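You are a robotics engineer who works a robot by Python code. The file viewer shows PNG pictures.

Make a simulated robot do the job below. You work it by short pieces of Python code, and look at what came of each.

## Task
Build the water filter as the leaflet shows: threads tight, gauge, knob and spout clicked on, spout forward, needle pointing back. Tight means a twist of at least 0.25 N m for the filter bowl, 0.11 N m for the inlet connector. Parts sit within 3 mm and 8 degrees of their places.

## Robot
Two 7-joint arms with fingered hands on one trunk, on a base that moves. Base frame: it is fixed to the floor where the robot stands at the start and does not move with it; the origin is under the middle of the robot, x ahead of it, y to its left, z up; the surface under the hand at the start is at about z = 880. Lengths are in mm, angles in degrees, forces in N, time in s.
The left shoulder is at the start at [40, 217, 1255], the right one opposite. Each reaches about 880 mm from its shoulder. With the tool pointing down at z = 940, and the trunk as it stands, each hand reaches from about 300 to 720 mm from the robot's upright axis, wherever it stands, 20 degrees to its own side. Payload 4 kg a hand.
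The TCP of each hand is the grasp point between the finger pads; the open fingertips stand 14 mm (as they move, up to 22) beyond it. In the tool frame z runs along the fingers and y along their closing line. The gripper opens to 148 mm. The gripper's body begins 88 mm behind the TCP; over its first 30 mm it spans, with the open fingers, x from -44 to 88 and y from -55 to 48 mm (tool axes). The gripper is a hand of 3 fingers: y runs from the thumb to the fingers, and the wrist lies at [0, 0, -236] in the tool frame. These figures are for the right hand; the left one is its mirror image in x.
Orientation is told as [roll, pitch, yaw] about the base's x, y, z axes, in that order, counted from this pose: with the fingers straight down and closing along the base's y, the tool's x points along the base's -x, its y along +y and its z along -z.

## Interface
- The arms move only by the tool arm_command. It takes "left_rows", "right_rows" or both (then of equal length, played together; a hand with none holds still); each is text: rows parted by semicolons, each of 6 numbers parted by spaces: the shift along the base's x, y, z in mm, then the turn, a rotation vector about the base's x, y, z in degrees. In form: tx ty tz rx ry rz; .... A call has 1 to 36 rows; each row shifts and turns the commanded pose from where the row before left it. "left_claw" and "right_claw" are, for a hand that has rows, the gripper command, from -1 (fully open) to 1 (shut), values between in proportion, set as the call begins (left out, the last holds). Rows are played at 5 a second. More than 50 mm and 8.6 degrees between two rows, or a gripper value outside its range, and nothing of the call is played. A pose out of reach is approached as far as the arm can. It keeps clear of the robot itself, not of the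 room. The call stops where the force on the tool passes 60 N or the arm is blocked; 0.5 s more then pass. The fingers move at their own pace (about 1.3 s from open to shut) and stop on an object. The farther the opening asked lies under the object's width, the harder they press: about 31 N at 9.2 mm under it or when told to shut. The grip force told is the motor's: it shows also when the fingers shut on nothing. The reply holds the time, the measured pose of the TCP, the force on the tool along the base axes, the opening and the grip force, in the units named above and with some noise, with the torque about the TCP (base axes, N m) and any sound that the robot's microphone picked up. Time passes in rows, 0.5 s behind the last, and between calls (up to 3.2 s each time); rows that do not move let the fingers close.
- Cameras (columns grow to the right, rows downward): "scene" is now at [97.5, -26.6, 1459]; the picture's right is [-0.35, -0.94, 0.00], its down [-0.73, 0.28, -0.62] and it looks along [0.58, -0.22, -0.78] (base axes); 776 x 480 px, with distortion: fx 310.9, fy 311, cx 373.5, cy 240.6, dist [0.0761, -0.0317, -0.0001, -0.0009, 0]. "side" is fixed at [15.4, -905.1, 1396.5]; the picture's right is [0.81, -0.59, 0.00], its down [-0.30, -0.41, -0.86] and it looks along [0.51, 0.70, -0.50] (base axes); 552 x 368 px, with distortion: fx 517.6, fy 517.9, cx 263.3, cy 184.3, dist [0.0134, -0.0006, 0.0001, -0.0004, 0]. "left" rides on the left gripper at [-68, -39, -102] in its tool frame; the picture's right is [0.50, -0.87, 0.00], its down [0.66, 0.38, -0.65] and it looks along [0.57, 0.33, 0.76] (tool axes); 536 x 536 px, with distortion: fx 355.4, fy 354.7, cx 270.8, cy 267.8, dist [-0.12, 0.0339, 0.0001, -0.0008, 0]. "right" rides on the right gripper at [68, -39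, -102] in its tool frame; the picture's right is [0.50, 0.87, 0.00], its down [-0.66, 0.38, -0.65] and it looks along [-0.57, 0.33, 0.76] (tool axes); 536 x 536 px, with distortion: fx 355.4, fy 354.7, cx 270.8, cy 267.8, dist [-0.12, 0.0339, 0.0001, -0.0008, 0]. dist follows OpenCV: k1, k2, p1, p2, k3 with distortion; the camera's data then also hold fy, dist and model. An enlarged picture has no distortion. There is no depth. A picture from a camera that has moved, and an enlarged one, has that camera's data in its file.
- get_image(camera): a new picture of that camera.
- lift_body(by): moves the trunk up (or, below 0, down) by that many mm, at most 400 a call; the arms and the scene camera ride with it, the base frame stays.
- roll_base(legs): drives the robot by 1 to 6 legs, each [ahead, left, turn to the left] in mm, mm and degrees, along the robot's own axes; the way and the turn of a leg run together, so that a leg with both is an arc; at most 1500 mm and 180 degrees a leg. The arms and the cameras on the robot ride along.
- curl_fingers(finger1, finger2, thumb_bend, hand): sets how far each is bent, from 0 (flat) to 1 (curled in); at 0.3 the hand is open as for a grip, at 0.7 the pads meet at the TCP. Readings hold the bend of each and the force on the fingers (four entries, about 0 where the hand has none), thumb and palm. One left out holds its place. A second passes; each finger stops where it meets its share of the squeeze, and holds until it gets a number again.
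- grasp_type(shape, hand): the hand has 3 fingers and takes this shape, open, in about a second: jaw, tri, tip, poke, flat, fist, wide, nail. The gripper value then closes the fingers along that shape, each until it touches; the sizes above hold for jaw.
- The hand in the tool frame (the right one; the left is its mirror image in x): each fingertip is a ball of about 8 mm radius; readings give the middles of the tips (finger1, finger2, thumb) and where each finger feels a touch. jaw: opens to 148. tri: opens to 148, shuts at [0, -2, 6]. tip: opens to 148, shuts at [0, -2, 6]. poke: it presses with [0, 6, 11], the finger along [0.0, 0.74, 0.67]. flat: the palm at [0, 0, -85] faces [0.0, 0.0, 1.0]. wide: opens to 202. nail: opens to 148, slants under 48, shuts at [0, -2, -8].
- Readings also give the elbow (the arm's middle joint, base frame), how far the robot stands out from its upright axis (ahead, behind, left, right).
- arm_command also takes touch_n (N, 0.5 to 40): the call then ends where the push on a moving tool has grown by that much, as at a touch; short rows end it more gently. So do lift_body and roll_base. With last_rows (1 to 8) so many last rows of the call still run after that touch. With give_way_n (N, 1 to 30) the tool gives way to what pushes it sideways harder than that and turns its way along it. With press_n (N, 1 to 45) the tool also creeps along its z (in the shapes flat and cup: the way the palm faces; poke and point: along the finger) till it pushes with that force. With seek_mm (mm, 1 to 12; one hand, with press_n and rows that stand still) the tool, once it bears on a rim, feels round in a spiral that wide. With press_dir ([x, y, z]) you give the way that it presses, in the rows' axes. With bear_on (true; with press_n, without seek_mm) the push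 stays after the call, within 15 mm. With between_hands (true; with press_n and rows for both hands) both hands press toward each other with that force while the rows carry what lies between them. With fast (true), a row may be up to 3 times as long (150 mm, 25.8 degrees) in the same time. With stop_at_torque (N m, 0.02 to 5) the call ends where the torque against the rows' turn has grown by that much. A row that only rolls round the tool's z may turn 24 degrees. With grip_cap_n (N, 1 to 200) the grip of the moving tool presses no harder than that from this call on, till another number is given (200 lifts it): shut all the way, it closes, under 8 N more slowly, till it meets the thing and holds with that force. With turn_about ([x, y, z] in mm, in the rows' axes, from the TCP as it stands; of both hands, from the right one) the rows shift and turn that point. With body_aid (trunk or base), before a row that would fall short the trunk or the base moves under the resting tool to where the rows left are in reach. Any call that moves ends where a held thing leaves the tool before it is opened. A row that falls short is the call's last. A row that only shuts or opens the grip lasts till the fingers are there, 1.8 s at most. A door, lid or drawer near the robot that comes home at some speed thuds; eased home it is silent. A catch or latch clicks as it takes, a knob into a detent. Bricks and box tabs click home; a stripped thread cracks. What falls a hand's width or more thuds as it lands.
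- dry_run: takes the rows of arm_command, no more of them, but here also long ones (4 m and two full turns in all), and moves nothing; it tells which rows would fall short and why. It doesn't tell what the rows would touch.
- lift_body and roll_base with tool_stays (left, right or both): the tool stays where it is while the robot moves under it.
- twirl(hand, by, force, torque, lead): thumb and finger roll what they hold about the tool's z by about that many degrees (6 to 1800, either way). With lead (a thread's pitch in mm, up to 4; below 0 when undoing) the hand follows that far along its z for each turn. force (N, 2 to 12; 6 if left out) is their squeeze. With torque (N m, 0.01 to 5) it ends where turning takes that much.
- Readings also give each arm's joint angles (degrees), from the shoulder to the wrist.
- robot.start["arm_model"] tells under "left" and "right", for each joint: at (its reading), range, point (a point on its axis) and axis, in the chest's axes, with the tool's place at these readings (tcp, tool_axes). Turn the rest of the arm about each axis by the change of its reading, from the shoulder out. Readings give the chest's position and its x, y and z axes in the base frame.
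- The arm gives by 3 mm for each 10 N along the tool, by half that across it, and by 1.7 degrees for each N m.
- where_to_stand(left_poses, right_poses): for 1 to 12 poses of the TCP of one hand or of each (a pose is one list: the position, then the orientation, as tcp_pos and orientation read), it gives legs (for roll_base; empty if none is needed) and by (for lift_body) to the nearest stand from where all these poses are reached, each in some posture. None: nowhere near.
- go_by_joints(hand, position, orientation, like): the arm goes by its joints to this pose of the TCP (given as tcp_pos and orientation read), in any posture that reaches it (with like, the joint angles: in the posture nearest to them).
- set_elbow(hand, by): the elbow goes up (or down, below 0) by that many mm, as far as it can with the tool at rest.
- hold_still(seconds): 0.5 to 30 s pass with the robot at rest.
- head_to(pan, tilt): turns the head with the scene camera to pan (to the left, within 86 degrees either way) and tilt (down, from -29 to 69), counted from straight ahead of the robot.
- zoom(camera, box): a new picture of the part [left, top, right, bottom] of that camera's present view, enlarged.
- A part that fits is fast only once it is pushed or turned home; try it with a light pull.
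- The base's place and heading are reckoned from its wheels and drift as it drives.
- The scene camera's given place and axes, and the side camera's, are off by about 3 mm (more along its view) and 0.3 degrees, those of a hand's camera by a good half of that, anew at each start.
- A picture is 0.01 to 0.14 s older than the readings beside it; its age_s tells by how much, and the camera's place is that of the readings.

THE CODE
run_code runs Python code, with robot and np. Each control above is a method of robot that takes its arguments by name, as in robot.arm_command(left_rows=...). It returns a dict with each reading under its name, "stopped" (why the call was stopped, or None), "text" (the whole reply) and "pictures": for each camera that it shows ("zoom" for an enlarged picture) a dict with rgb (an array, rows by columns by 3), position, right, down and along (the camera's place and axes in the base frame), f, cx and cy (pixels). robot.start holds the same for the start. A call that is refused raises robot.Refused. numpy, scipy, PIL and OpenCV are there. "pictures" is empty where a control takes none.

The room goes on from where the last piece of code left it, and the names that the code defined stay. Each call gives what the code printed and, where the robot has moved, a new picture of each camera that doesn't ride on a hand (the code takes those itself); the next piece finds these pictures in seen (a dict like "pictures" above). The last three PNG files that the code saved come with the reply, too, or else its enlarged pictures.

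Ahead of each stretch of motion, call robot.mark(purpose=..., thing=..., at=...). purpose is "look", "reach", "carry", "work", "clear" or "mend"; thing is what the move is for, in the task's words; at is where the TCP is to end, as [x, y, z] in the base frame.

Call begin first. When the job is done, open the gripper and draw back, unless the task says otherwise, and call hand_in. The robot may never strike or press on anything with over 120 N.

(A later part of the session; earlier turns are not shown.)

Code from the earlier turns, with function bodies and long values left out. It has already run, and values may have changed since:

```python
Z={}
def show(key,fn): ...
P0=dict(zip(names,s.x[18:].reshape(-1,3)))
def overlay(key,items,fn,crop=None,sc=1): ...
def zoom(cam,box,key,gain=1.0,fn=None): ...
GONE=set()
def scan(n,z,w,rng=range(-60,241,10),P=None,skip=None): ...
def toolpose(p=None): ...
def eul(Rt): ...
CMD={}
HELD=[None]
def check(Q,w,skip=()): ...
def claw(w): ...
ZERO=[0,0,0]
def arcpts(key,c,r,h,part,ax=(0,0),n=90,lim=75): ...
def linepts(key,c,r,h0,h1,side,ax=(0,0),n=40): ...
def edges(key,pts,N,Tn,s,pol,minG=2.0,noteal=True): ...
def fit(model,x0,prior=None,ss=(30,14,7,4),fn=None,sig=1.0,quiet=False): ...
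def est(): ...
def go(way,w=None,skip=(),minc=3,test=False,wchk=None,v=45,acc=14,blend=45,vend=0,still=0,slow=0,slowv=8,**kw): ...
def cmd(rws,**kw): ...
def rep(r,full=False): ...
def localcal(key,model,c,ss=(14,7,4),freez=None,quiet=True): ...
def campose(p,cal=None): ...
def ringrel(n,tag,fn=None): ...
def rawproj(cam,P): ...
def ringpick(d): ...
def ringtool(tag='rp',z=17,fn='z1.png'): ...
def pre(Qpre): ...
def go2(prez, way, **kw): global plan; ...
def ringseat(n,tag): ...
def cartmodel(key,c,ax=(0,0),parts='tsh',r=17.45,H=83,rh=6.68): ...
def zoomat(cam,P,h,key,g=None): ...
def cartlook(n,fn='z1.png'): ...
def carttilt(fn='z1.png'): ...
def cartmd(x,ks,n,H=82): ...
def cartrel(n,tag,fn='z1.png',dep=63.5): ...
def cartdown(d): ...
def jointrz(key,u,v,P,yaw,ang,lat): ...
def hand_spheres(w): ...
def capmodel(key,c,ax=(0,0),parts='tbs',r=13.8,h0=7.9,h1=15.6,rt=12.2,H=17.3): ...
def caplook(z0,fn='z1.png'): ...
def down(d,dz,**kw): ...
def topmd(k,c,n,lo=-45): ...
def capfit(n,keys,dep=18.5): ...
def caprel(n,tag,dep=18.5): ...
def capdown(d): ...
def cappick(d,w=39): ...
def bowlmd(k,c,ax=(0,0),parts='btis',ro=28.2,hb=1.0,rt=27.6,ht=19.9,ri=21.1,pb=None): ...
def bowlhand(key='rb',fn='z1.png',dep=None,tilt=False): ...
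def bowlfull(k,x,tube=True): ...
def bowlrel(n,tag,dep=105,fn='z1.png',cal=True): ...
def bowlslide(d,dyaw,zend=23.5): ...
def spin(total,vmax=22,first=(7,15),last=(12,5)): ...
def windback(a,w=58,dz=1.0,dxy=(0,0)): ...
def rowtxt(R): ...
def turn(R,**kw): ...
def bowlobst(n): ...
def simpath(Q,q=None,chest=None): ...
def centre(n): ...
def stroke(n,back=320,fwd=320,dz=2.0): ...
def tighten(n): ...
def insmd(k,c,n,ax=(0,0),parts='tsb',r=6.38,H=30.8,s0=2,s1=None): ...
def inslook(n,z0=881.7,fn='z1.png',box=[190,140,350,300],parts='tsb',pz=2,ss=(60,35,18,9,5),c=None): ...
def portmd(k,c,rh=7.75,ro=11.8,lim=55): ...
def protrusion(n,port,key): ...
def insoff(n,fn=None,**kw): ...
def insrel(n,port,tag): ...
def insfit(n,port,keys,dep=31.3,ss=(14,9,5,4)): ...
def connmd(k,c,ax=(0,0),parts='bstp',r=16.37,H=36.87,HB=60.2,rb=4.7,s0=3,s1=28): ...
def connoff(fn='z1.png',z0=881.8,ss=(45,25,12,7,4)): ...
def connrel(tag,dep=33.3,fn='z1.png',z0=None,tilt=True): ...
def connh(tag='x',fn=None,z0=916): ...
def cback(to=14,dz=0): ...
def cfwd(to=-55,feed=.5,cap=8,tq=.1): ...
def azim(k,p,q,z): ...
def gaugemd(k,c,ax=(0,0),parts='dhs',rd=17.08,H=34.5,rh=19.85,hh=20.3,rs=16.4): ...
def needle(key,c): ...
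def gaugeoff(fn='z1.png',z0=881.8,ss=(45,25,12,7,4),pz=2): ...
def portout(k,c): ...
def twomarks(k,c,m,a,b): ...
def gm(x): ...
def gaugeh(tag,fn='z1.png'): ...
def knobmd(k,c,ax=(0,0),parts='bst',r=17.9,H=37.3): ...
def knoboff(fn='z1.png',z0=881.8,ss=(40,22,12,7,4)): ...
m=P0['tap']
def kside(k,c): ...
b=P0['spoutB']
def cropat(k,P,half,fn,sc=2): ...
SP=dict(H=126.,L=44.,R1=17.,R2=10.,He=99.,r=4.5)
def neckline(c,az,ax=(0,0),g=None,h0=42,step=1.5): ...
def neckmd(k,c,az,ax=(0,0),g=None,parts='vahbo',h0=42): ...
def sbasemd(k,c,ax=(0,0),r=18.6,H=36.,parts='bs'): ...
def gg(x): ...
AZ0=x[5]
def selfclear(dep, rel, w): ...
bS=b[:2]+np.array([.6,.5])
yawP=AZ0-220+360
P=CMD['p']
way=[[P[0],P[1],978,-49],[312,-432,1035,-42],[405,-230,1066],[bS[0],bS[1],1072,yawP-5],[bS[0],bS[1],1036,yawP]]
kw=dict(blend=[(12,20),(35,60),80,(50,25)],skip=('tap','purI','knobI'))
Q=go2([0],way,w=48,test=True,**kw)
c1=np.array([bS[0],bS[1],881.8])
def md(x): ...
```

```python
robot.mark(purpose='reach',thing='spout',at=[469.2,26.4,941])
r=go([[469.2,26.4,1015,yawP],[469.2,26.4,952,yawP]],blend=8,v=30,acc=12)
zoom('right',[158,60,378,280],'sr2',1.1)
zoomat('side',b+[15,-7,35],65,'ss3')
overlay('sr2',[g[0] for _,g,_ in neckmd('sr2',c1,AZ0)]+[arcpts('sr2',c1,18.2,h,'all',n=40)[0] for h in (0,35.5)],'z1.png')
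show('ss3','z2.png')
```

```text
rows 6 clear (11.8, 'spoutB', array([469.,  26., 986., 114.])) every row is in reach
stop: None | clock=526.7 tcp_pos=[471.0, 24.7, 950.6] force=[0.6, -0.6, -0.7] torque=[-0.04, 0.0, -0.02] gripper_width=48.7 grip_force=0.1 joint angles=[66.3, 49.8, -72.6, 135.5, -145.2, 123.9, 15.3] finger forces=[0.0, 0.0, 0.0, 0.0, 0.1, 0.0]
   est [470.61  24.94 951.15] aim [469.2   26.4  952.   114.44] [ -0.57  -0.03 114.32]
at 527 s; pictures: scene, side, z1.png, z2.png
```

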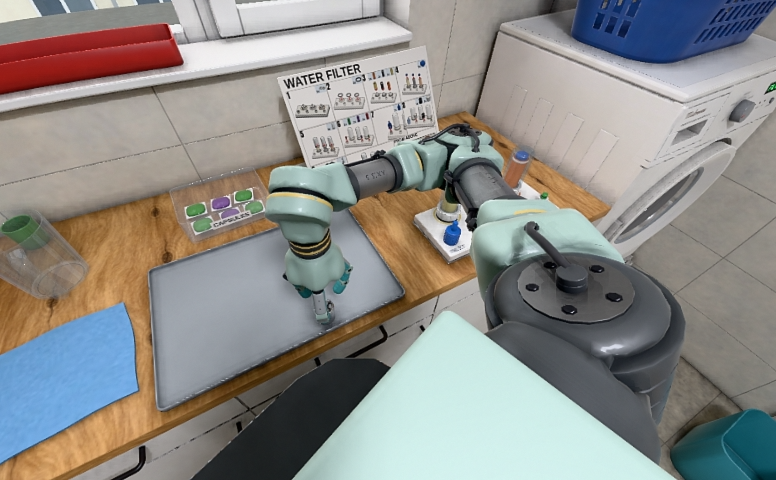

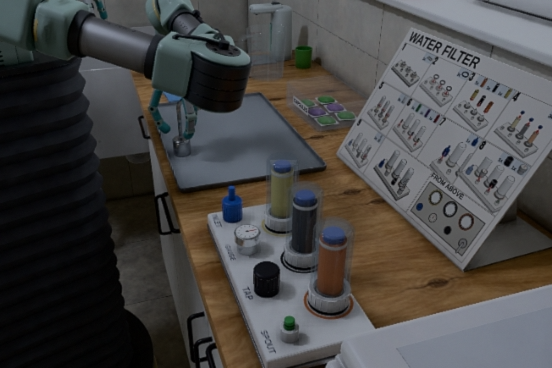

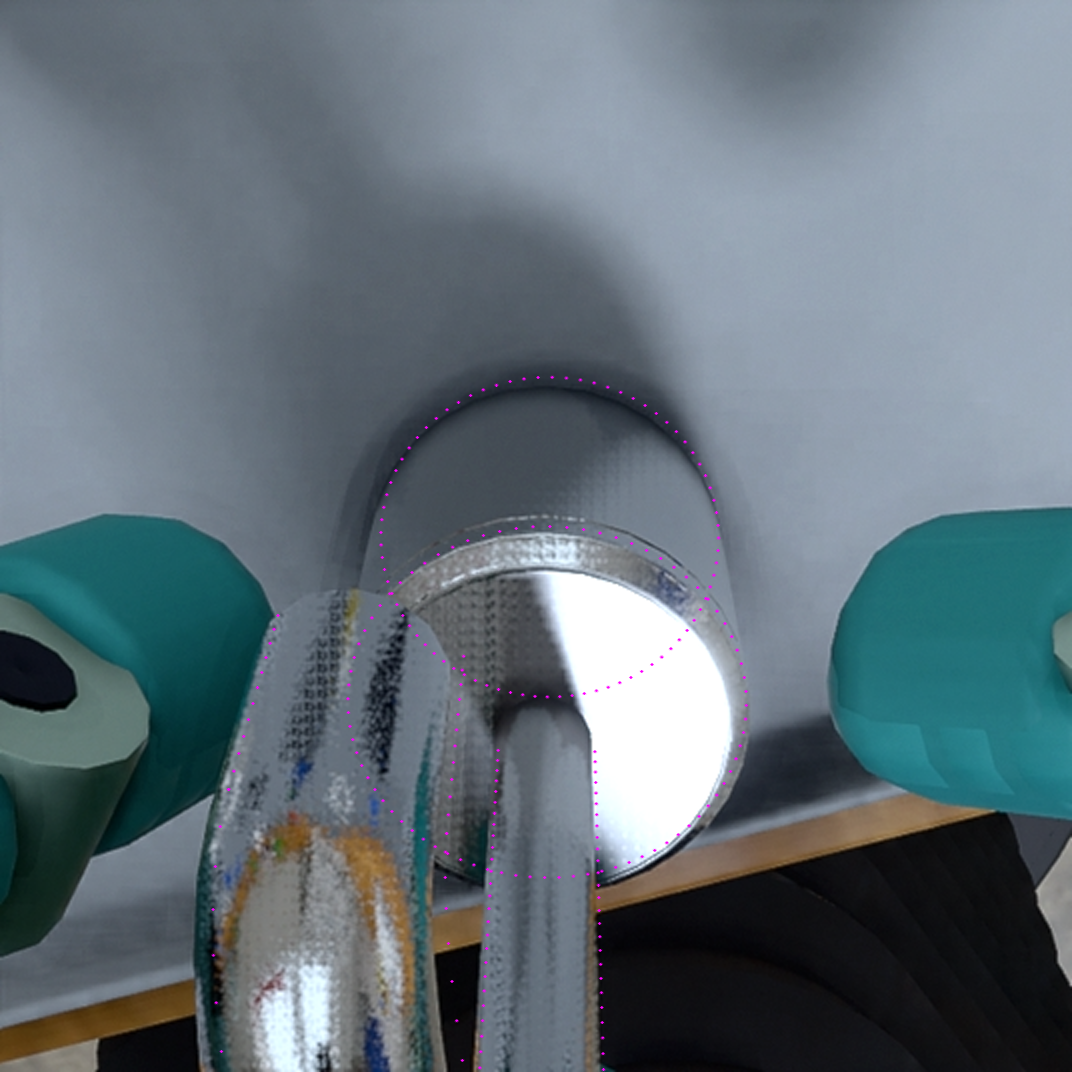

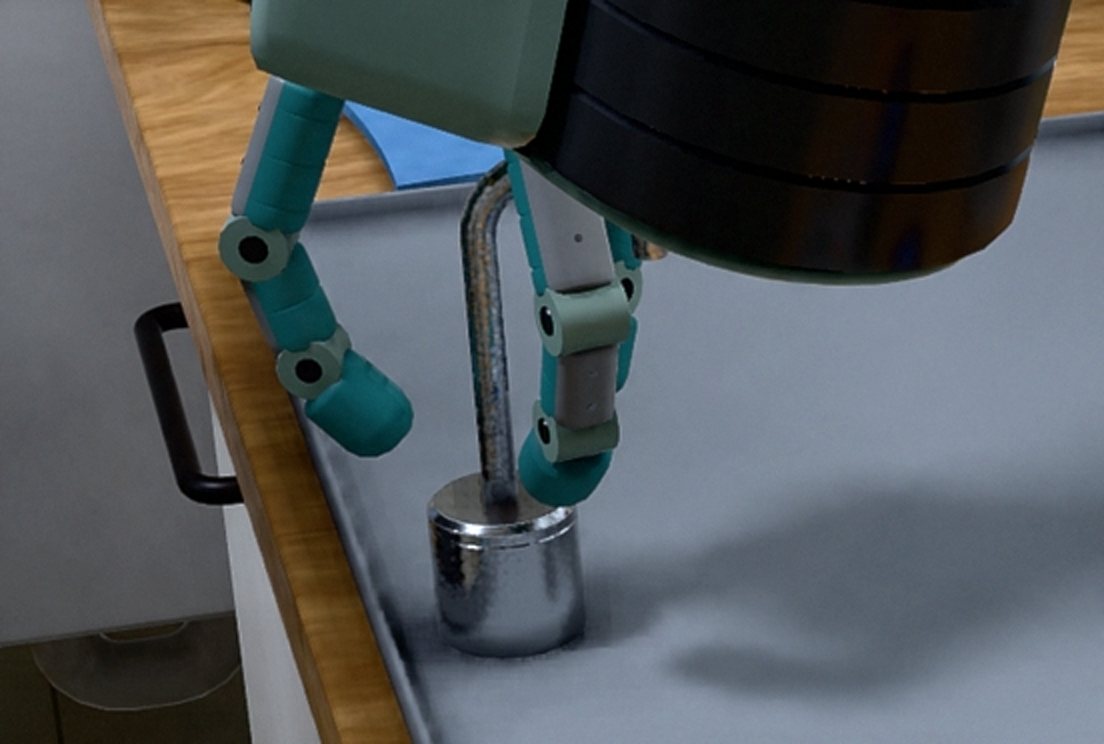

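```python
def sbm(k,c,ax=(0,0),r=18.0,rt=16.3,H=37.5,parts='bsfn',far=(100,150),near=(-25,70)):
    M=[]
    if 'b' in parts: M.append((k,arcpts(k,c,r,.2,'near',ax,n=50,lim=65),None))
    if 's' in parts: M+=[(k,linepts(k,c,r,3,16,s,ax,n=16),None) for s in (1,-1)]
    if 'f' in parts: M.append((k,arcpts(k,c,rt,H,(-5,150) ,ax,n=50),-1))
    if 'n' in parts: M+=[(k,linepts(k,c,SP['r'],48,80,s,ax,n=30),None) for s in (1,-1)]
    return M
x=fit(lambda x:sbm('sr2',[x[0],x[1],881.8],r=x[2],rt=x[3],H=x[4]),[468.6,26.9,18,16.3,37.5],prior=[1e3,1e3,2,2,2],ss=(10,7,4),fn='z1.png')
P,Rt=toolpose();
def toolof(k,X):
    o,R_=campose(Z[k]);p=Z[k]
    return Rt.T@(np.array(X)-P)
print(P,eul(Rt),CMD['p'])
t=Rt.T@(np.array([x[0],x[1],935])-P);print('tool',t,'move',Rt@(t-[-.9,.7,0]))
```

```text
fit [467.71  28.    19.27  15.71  33.48] n [50, 15, 16, 30, 22, 27] med 1.23
[471.63  23.71 950.85] [ -0.57  -0.03 114.32] [470.61  24.94 951.15]
tool [-5.52  1.96 15.84] move [ -2.91   3.76 -15.85]
at 527 s; pictures: z1.png
```

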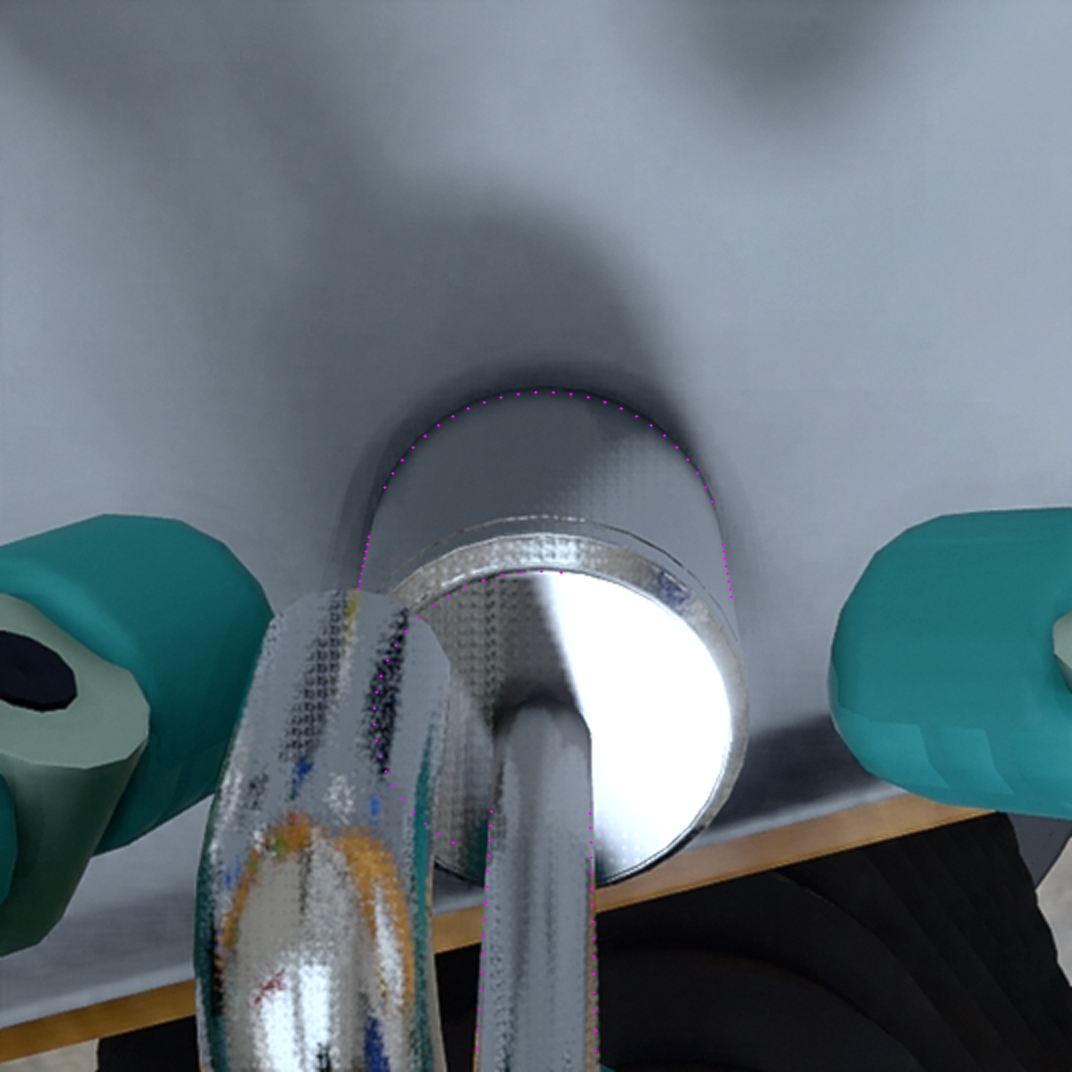

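```python
def sbm(k,c,ax=(0,0),r=18.3,rt=16.3,H=37.3,parts='bsfn',rim=(-155,-15)):
    M=[]
    if 'b' in parts: M.append((k,arcpts(k,c,r,.2,'near',ax,n=50,lim=65),None))
    if 's' in parts: M+=[(k,linepts(k,c,r,3,16,s,ax,n=16),None) for s in (1,-1)]
    if 'f' in parts: M.append((k,arcpts(k,c,rt,H,rim,ax,n=50),-1))
    if 'n' in parts: M+=[(k,linepts(k,c,SP['r'],48,80,s,ax,n=30),None) for s in (1,-1)]
    return M
x=fit(lambda x:sbm('sr2',[x[0],x[1],881.8],r=x[2],rt=x[3],H=x[4]),[468.6,26.9,18.3,16.3,37.3],prior=[1e3,1e3,2,2,2],ss=(10,7,4),fn='z1.png')
t=Rt.T@(np.array([x[0],x[1],935])-P);print('tool',t,'move',Rt@(t-[-.9,.7,0]))
print(Z['sr2']['position'],robot.get_image(camera='right')['pictures']['right']['position'])
# side camera: base size
xs=fit(lambda x:sbasemd('ss2',c1+[x[0]*.81,-x[0]*.59,x[1]],r=x[2],H=x[3],parts='bst'),[0,0,18.5,37],ss=(6,4),fn='z2.png')
```

```text
fit [467.7   28.    19.28  17.41  35.65] n [50, 15, 16, 50, 22, 27] med 0.66
tool [-5.51  1.97 15.84] move [ -2.92   3.75 -15.85]
[ 534.1  -22.3 1053.2] [ 534.1  -22.3 1053.2]
fit [ 0.01  0.45 18.57 37.16] n [47, 21, 24, 44] med 0.34
at 527 s; pictures: z1.png, z2.png
```

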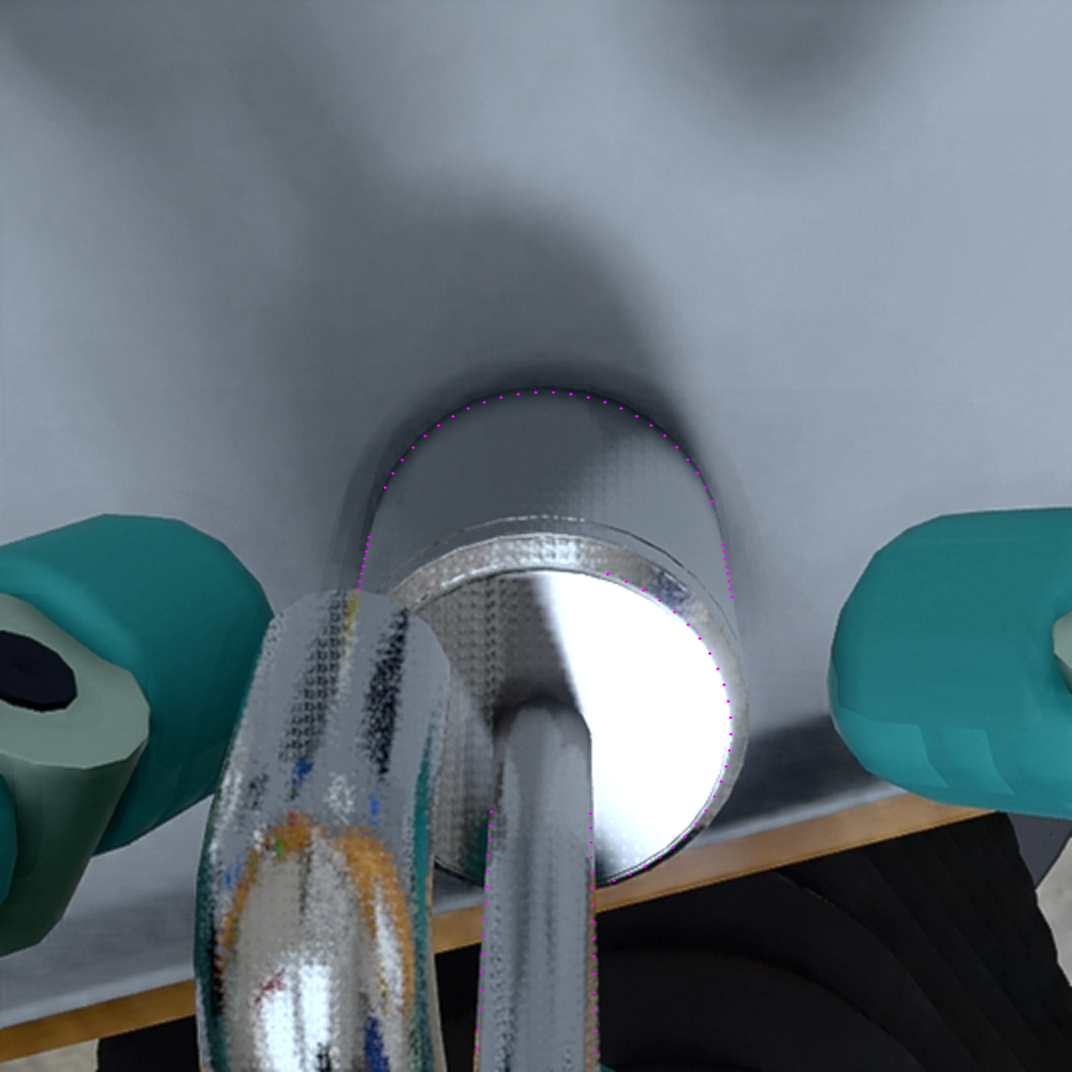

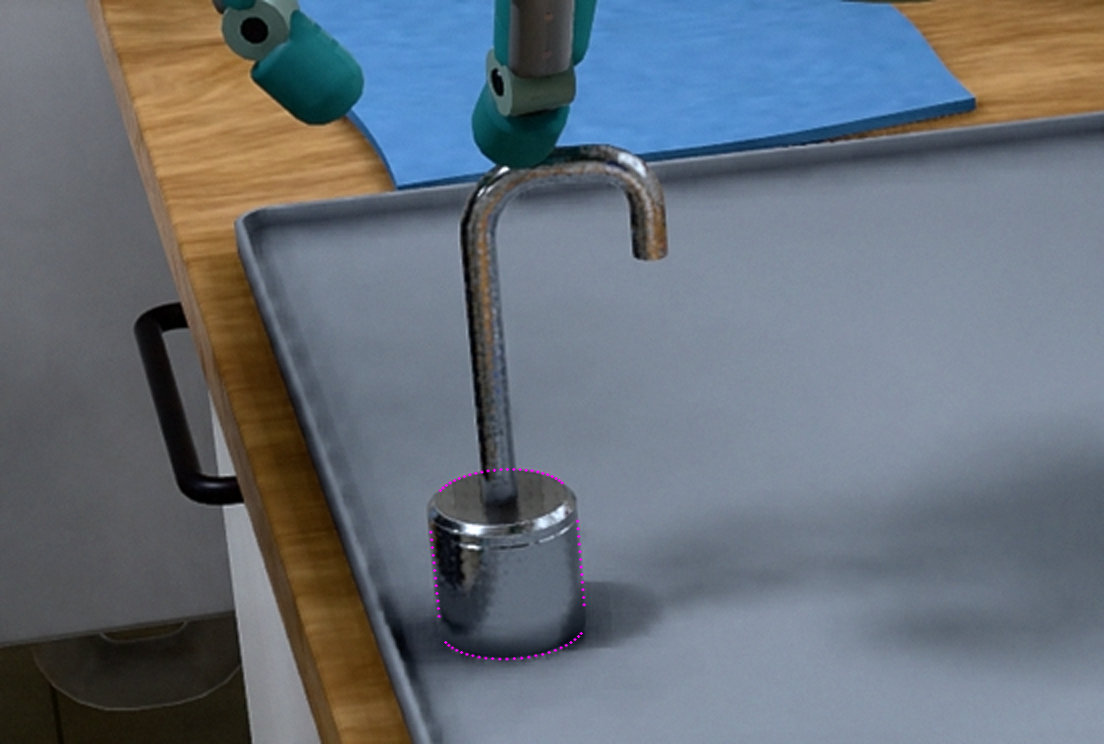

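```python
robot.mark(purpose='reach',thing='spout',at=[468.8,27.3,941])
r=down([-2.5,3.1],-10,right_claw=claw(22))
print(r['right_fingertips'])
zoom('right',[158,80,378,300],'sr3',1.1)
zoomat('side',b+[0,0,15],31,'ss4')
P,Rt=toolpose()
x=fit(lambda x:sbm('sr3',[x[0],x[1],881.8],r=19.1,rt=17.2,H=36,parts='bsn'),[468.2,27.5],ss=(10,7,4),fn='z1.png')
t=Rt.T@(np.array([x[0],x[1],935])-P);print('tool',t,'move',Rt@(t-[-.9,.7,0]))
show('ss4','z2.png')
```

```text
stop: None | clock=528.0 tcp_pos=[468.1, 29.7, 942.0] force=[-0.4, -0.3, -1.1] torque=[0.01, 0.01, -0.01] gripper_width=21.9 grip_force=0.2 joint angles=[65.2, 49.0, -73.4, 135.7, -146.6, 123.4, 16.5] finger forces=[0.1, 0.1, 0.0, 0.0, 0.1, 0.1]
   at [467.91  28.85 942.2 ] [ -0.46  -0.08 114.42]
[[11.4, 6.7, 3.2], [-9.2, 5.7, 2.7], [-0.2, -15.0, 3.2]]
fit [467.48  27.97] n [30, 9, 0, 13, 5] med 1.32
tool [-0.06  0.29  7.39] move [ 0.77 -0.56 -7.39]
at 528 s; pictures: scene, side, z1.png, z2.png
```

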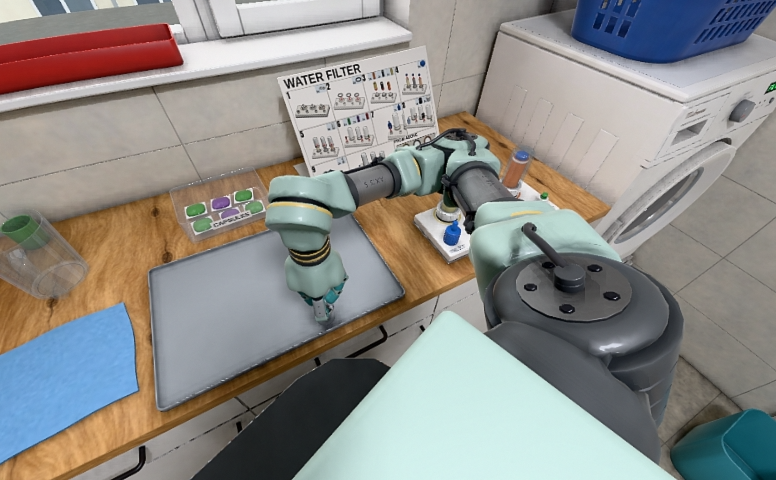

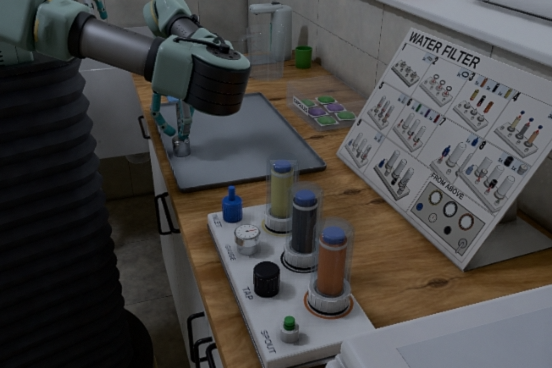

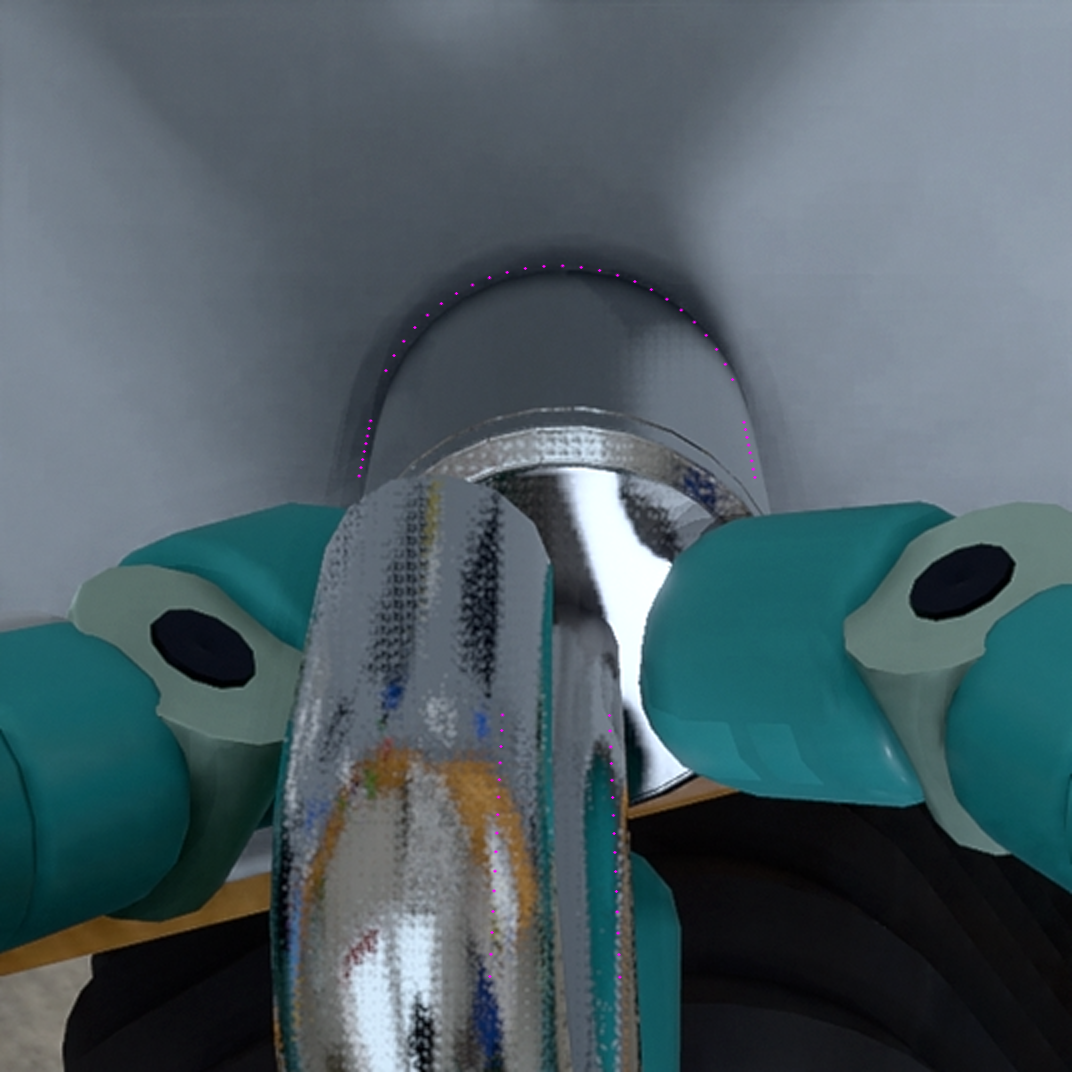

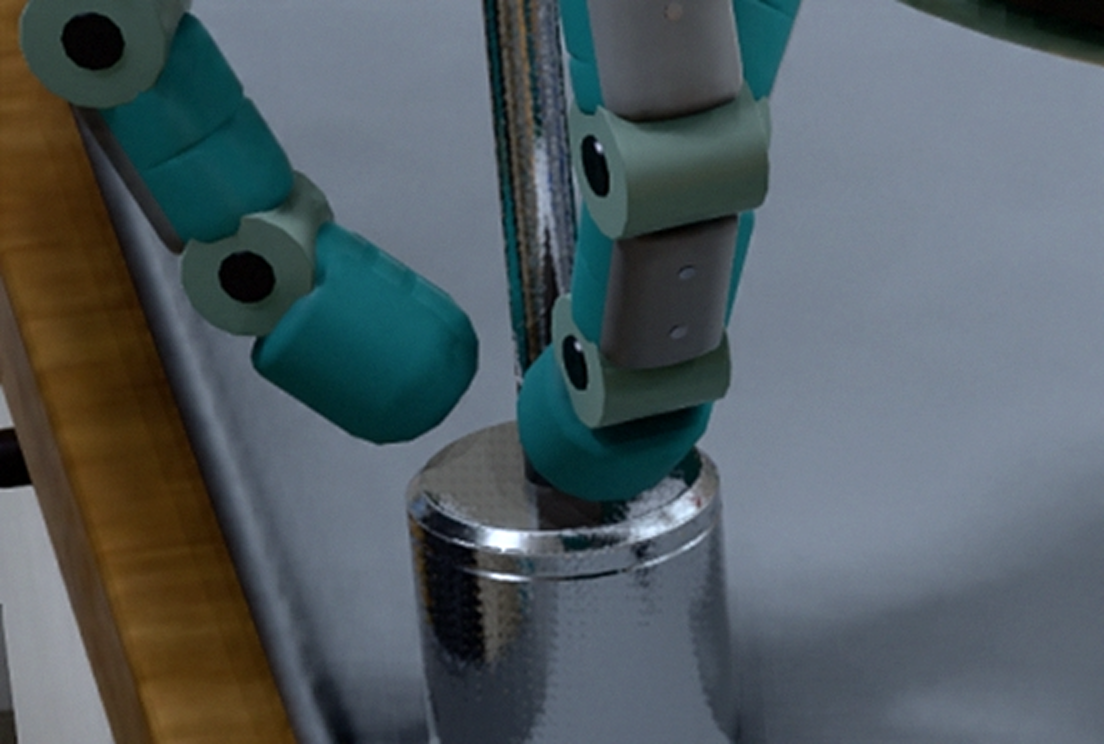

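```python
g=robot.get_image(camera='right');print([k for k in g if k!='pictures']);print(g.get('right_fingertips'),g.get('right_tcp_pos'))
zoomat('side',b+[15,-7,35],65,'ss5')
for k in ('ss2','ss3','ss5'):
    xs=fit(lambda x:sbasemd(k,c1+[x[0]*.81,-x[0]*.59,x[1]],r=18.6,H=37.2,parts='bs'),[0,0],ss=(6,4))
def sb2(k,c):
    return [(k,arcpts(k,c,19.2,.2,'near',n=50,lim=65),None)]+[(k,linepts(k,c,19.2,3,12,s,n=16),None) for s in (1,-1)]+[(k,linepts(k,c,SP['r'],50,78,-1,n=30),None)]
import functools
_e=edges
edges=functools.partial(_e,noteal=False)
try:
    x2=fit(lambda x:sb2('sr2',[x[0],x[1],881.8]),[467.7,28],ss=(8,5,4))
    x=fit(lambda x:sb2('sr3',[x[0],x[1],881.8]),[466.8,27.4],ss=(8,5,4),fn='z1.png')
finally: edges=_e
t=Rt.T@(np.array([x[0],x[1],935])-P);print('tool',t,'move',Rt@(t-[-.9,.7,0]))
```

```text
['stopped', 'text', 'taken']
None None
fit [0.02 0.47] n [47, 21, 24] med 0.34
fit [-0.02  0.48] n [47, 23, 24] med 0.43
fit [-1.1   0.58] n [45, 20, 24] med 0.34
fit [467.71  27.86] n [50, 16, 16, 29] med 1.39
fit [466.14  27.8 ] n [49, 16, 16, 29] med 1.18
tool [-0.46  1.58  7.38] move [-0.57 -0.73 -7.39]
at 528 s; pictures: z1.png
```

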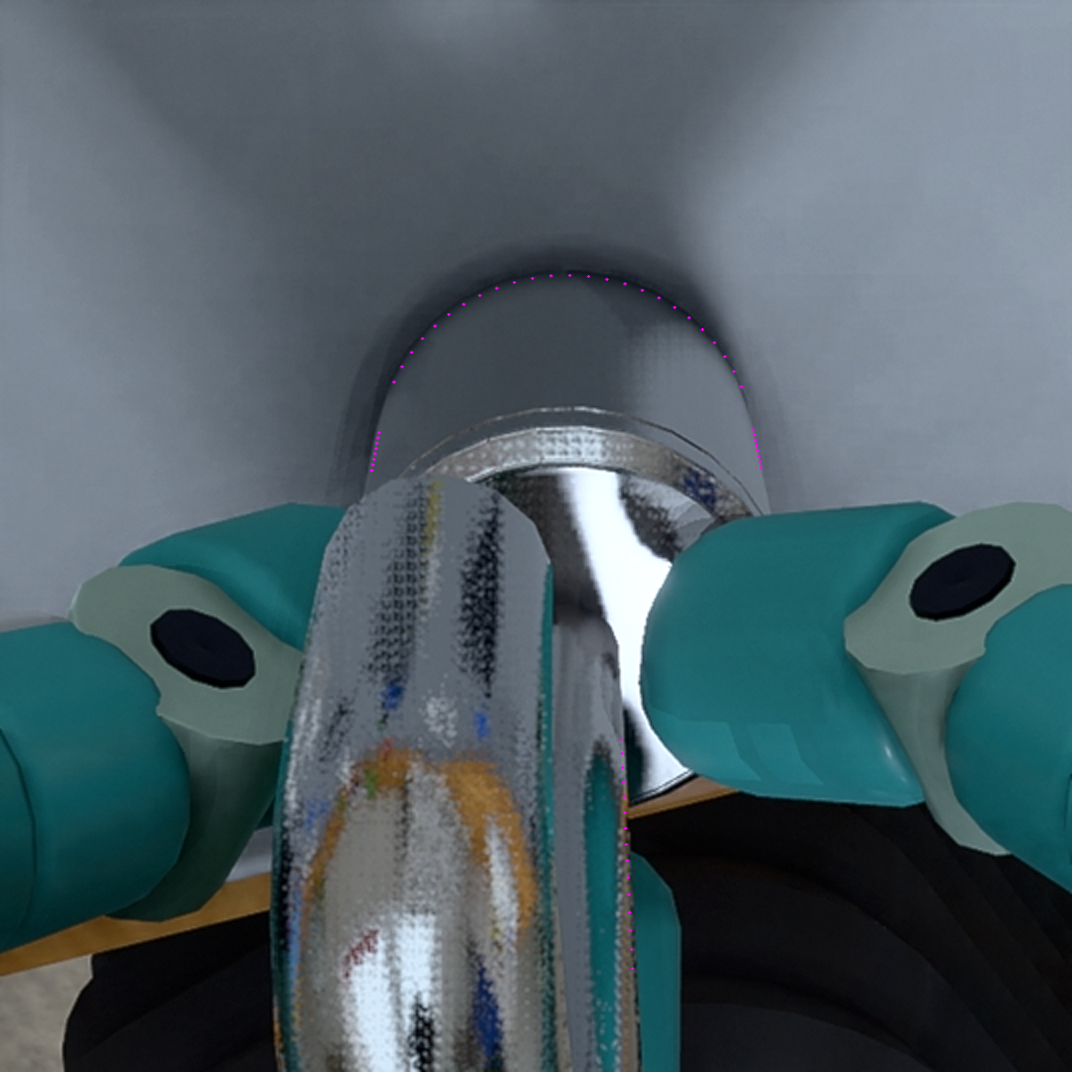

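```python
robot.mark(purpose='reach',thing='spout',at=[467.4,28.2,941])
r=cmd([[-.5,-.7,-1.2]]+[ZERO]*4,right_claw=1,grip_cap_n=7.5)
print(r['right_fingertips'])
zoom('right',[158,80,378,300],'sr4',1.1)
zoomat('side',b+[15,-7,35],65,'ss6')
xs=fit(lambda x:sbasemd('ss6',c1+[x[0]*.81,-x[0]*.59,x[1]],r=18.6,H=37.2,parts='bs'),[0,0],ss=(6,4))
show('sr4','z1.png');show('ss6','z2.png')
```

```text
stop: None | clock=529.5 tcp_pos=[468.9, 28.1, 940.5] force=[0.3, 0.2, 1.1] torque=[-0.02, 0.04, -0.01] gripper_width=4.1 grip_force=5.3 joint angles=[64.9, 49.1, -73.5, 135.7, -146.8, 123.2, 16.5] finger forces=[5.2, 4.7, 0.0, 0.0, 5.1, 0.1]
   extra: {'right_mean force': [0.15, 0.06, 0.45], 'right_touch': [[4.4, 2.8, 6.0], [-2.4, 1.7, 5.3], [0.4, -4.3, 5.7]]}
   at [467.43  28.56 940.12] [ -0.4   -0.   114.33]
[[10.6, 6.2, 5.8], [-8.5, 5.0, 6.4], [-0.2, -10.2, 5.6]]
fit [-1.73  0.58] n [46, 20, 24] med 0.45
at 530 s; pictures: scene, side, z1.png, z2.png
```

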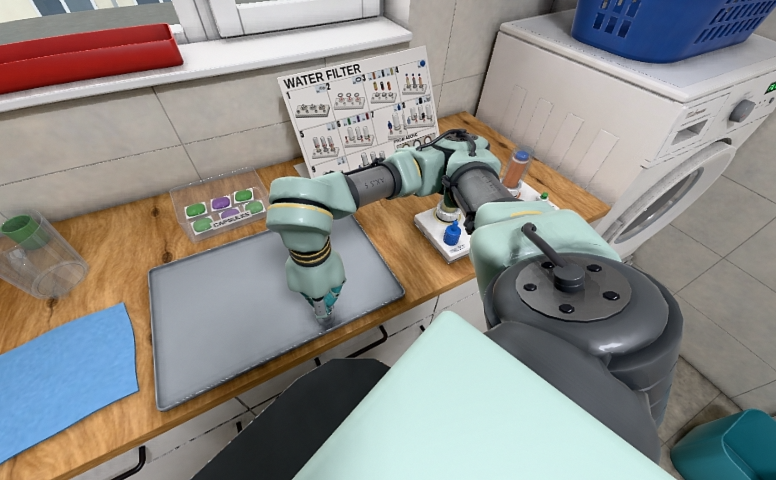

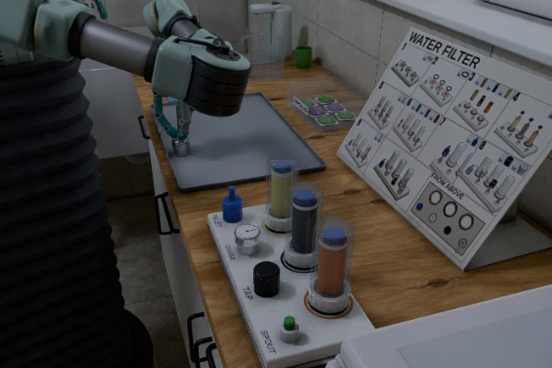

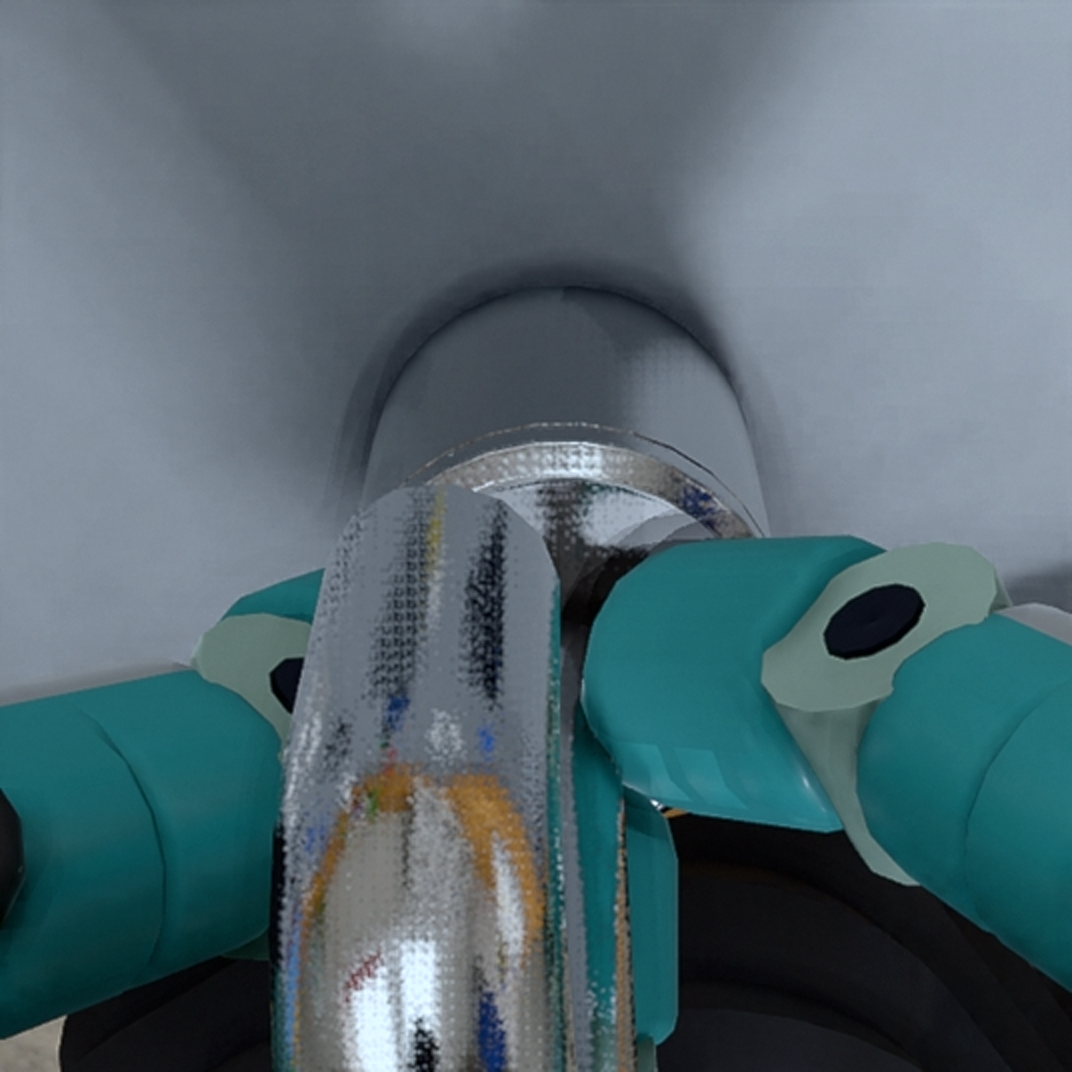

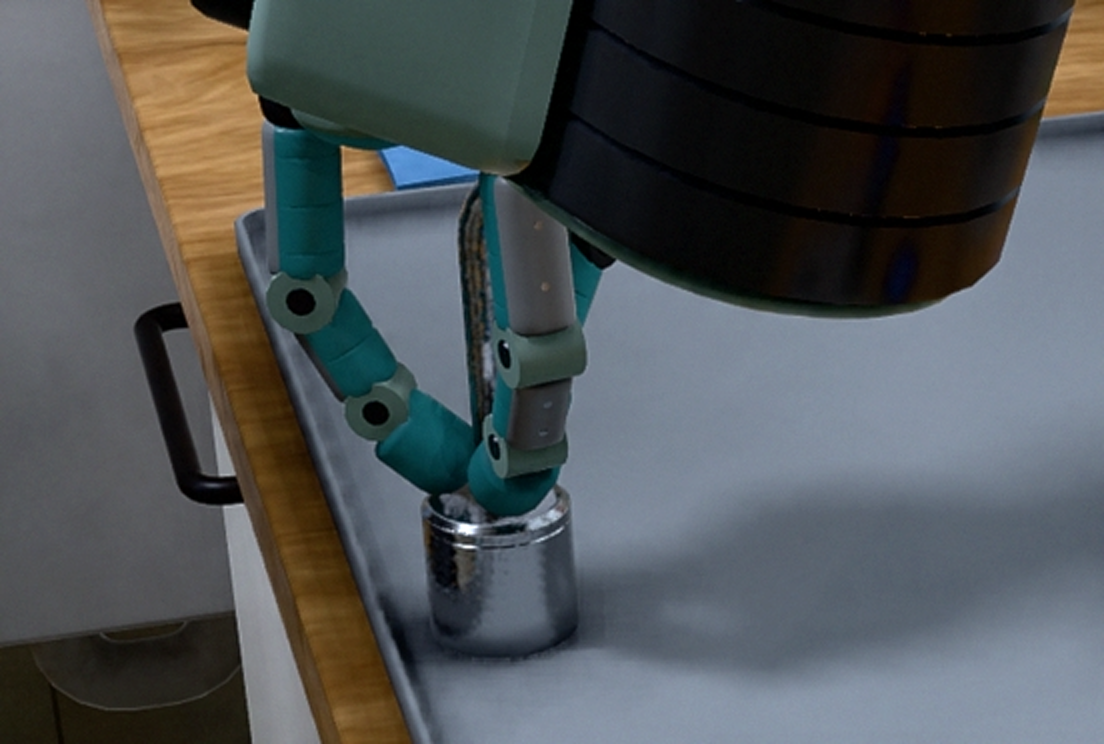

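```python
GONE.add('spoutB');HELD[0]=(19.5,59.5)
m=P0['spoutP'];P=CMD['p']
P_,Rt=toolpose()
def outl(k,c,az,ax=(0,0)): return neckmd(k,c,az,ax,parts='o')
zoom('right',[118,100,418,400],'sr5',1.1)
_e=edges;edges=functools.partial(_e,noteal=False)
try:
    xb=fit(lambda x:sb2('sr4',[x[0],x[1],881.8])[:3],[466,28],ss=(10,6,4))
    xa=fit(lambda x:outl('sr5',[xb[0],xb[1],881.8],x[0]),[AZ0],ss=(14,8,5),fn='z1.png')
finally: edges=_e
REL=xa[0]-eul(Rt)[2]+360;print('rel',REL,'tool',Rt.T@(np.array([xb[0],xb[1],881.8])-P_))
yawQ=161.8-REL
way=[[P[0],P[1],985,112],[400,-150,1040],[325,-330,1040],[288,-490,1028,yawQ+4],[m[0],m[1],1020,yawQ],[m[0],m[1],1003,yawQ]]
kw=dict(blend=[(20,40),70,70,(40,25),(20,12)],skip=('spoutP','grnI'))
Q=go2([0,1.5,4],way,test=True,**kw);print(np.round(Q));print(check(Q[4:],8,()))
```

```text
fit [464.67  29.08] n [32, 16, 15] med 0.52
fit [-26.19] n [11, 2] med 2.34
rel 219.47997789721967 tool [-0.57  1.56 57.92]
rows 30 clear (8.8, 'held-rim', array([467.,  29., 950., 114.])) every row is in reach
[[ 467.   29.  940.  114.]
 [ 467.   29.  940.  114.]
 [ 467.   29.  942.  114.]
 [ 467.   29.  946.  114.]
 [ 467.   29.  958.  114.]
 [ 465.   22.  980.  110.]
 [ 457.    2.  993.  103.]
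 [ 449.  -21. 1000.   95.]
 [ 440.  -45. 1008.   88.]
 [ 431.  -68. 1015.   80.]
 [ 422.  -92. 1022.   72.]
 [ 413. -115. 1028.   65.]
 [ 404. -139. 1033.   57.]
 [ 394. -163. 1037.   49.]
 [ 385. -187. 1039.   41.]
 [ 375. -211. 1040.   34.]
 [ 365. -235. 1040.   26.]
 [ 355. -259. 1040.   18.]
 [ 345. -283. 1040.   10.]
 [ 336. -307. 1039.    3.]
 [ 327. -332. 1039.   -5.]
 [ 320. -357. 1038.  -13.]
 [ 313. -382. 1036.  -21.]
 [ 307. -407. 1034.  -28.]
 [ 301. -433. 1032.  -36.]
 [ 296. -458. 1030.  -44.]
 [ 293. -488. 1028.  -51.]
 [ 300. -520. 1024.  -56.]
 [ 309. -542. 1019.  -57.]
 [ 312. -549. 1008.  -58.]
 [ 312. -549. 1003.  -58.]]
(2.5, 'held-grnI', array([ 312., -549., 1003.,  -58.]))
at 530 s; pictures: scene, side, z1.png
```

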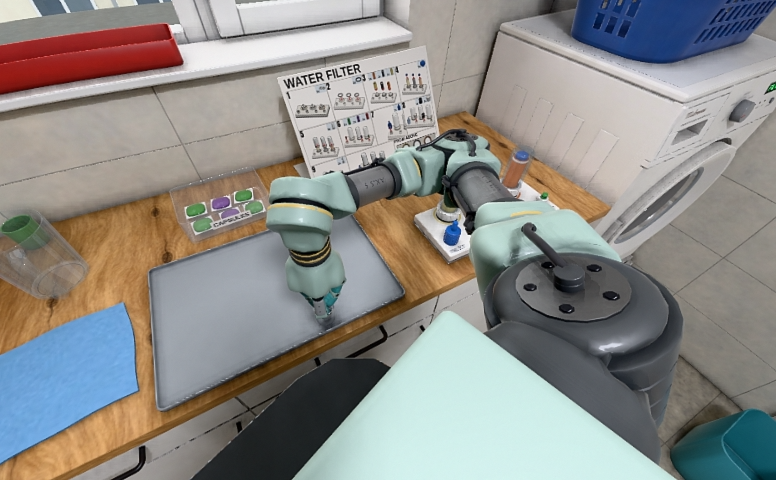

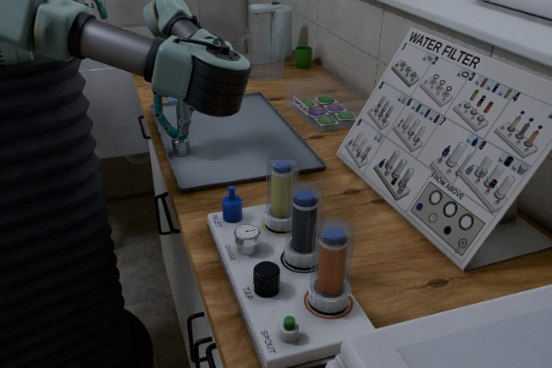

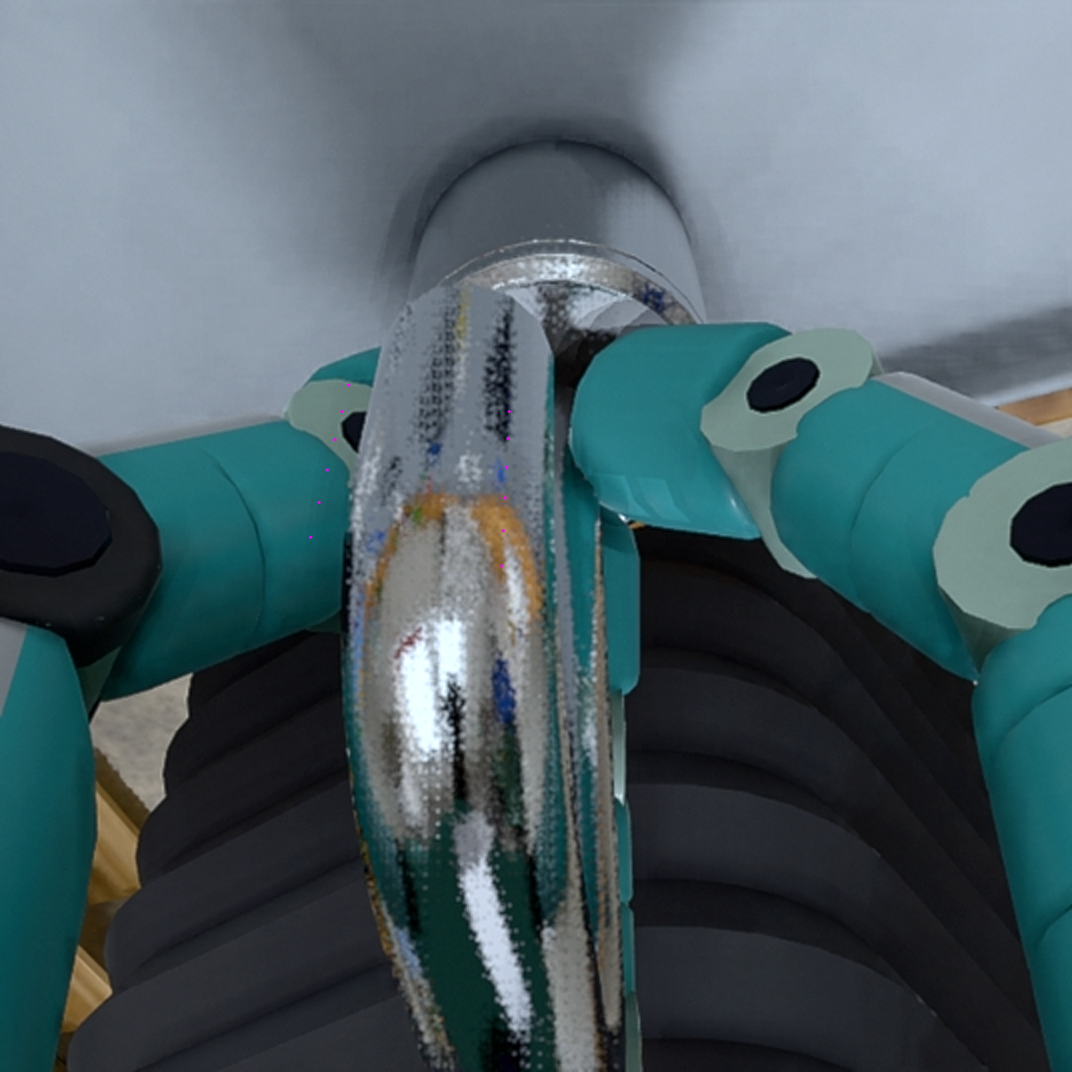

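```python
_e=edges;edges=functools.partial(_e,noteal=False)
try:
    xa=fit(lambda x:neckmd('sr5',[xb[0]+x[1]*.81,xb[1]-x[1]*.58,881.8+x[2]],x[0],parts='hbo'),[-29.3,.8,0],prior=[1e3,2,2],ss=(12,8,5),fn='z1.png')
finally: edges=_e
REL=xa[0]-eul(Rt)[2]+360;yawQ=161.8-REL;print(REL,yawQ)
scan('spoutP',970,24,[round(yawQ)],skip=('spoutP','grnI'))
```

```text
fit [-29.16   2.75  -0.09] n [32, 33] med 1.52
216.50277121617037 -54.70277121617036
spoutP -55:18Oct
at 530 s; pictures: z1.png
```

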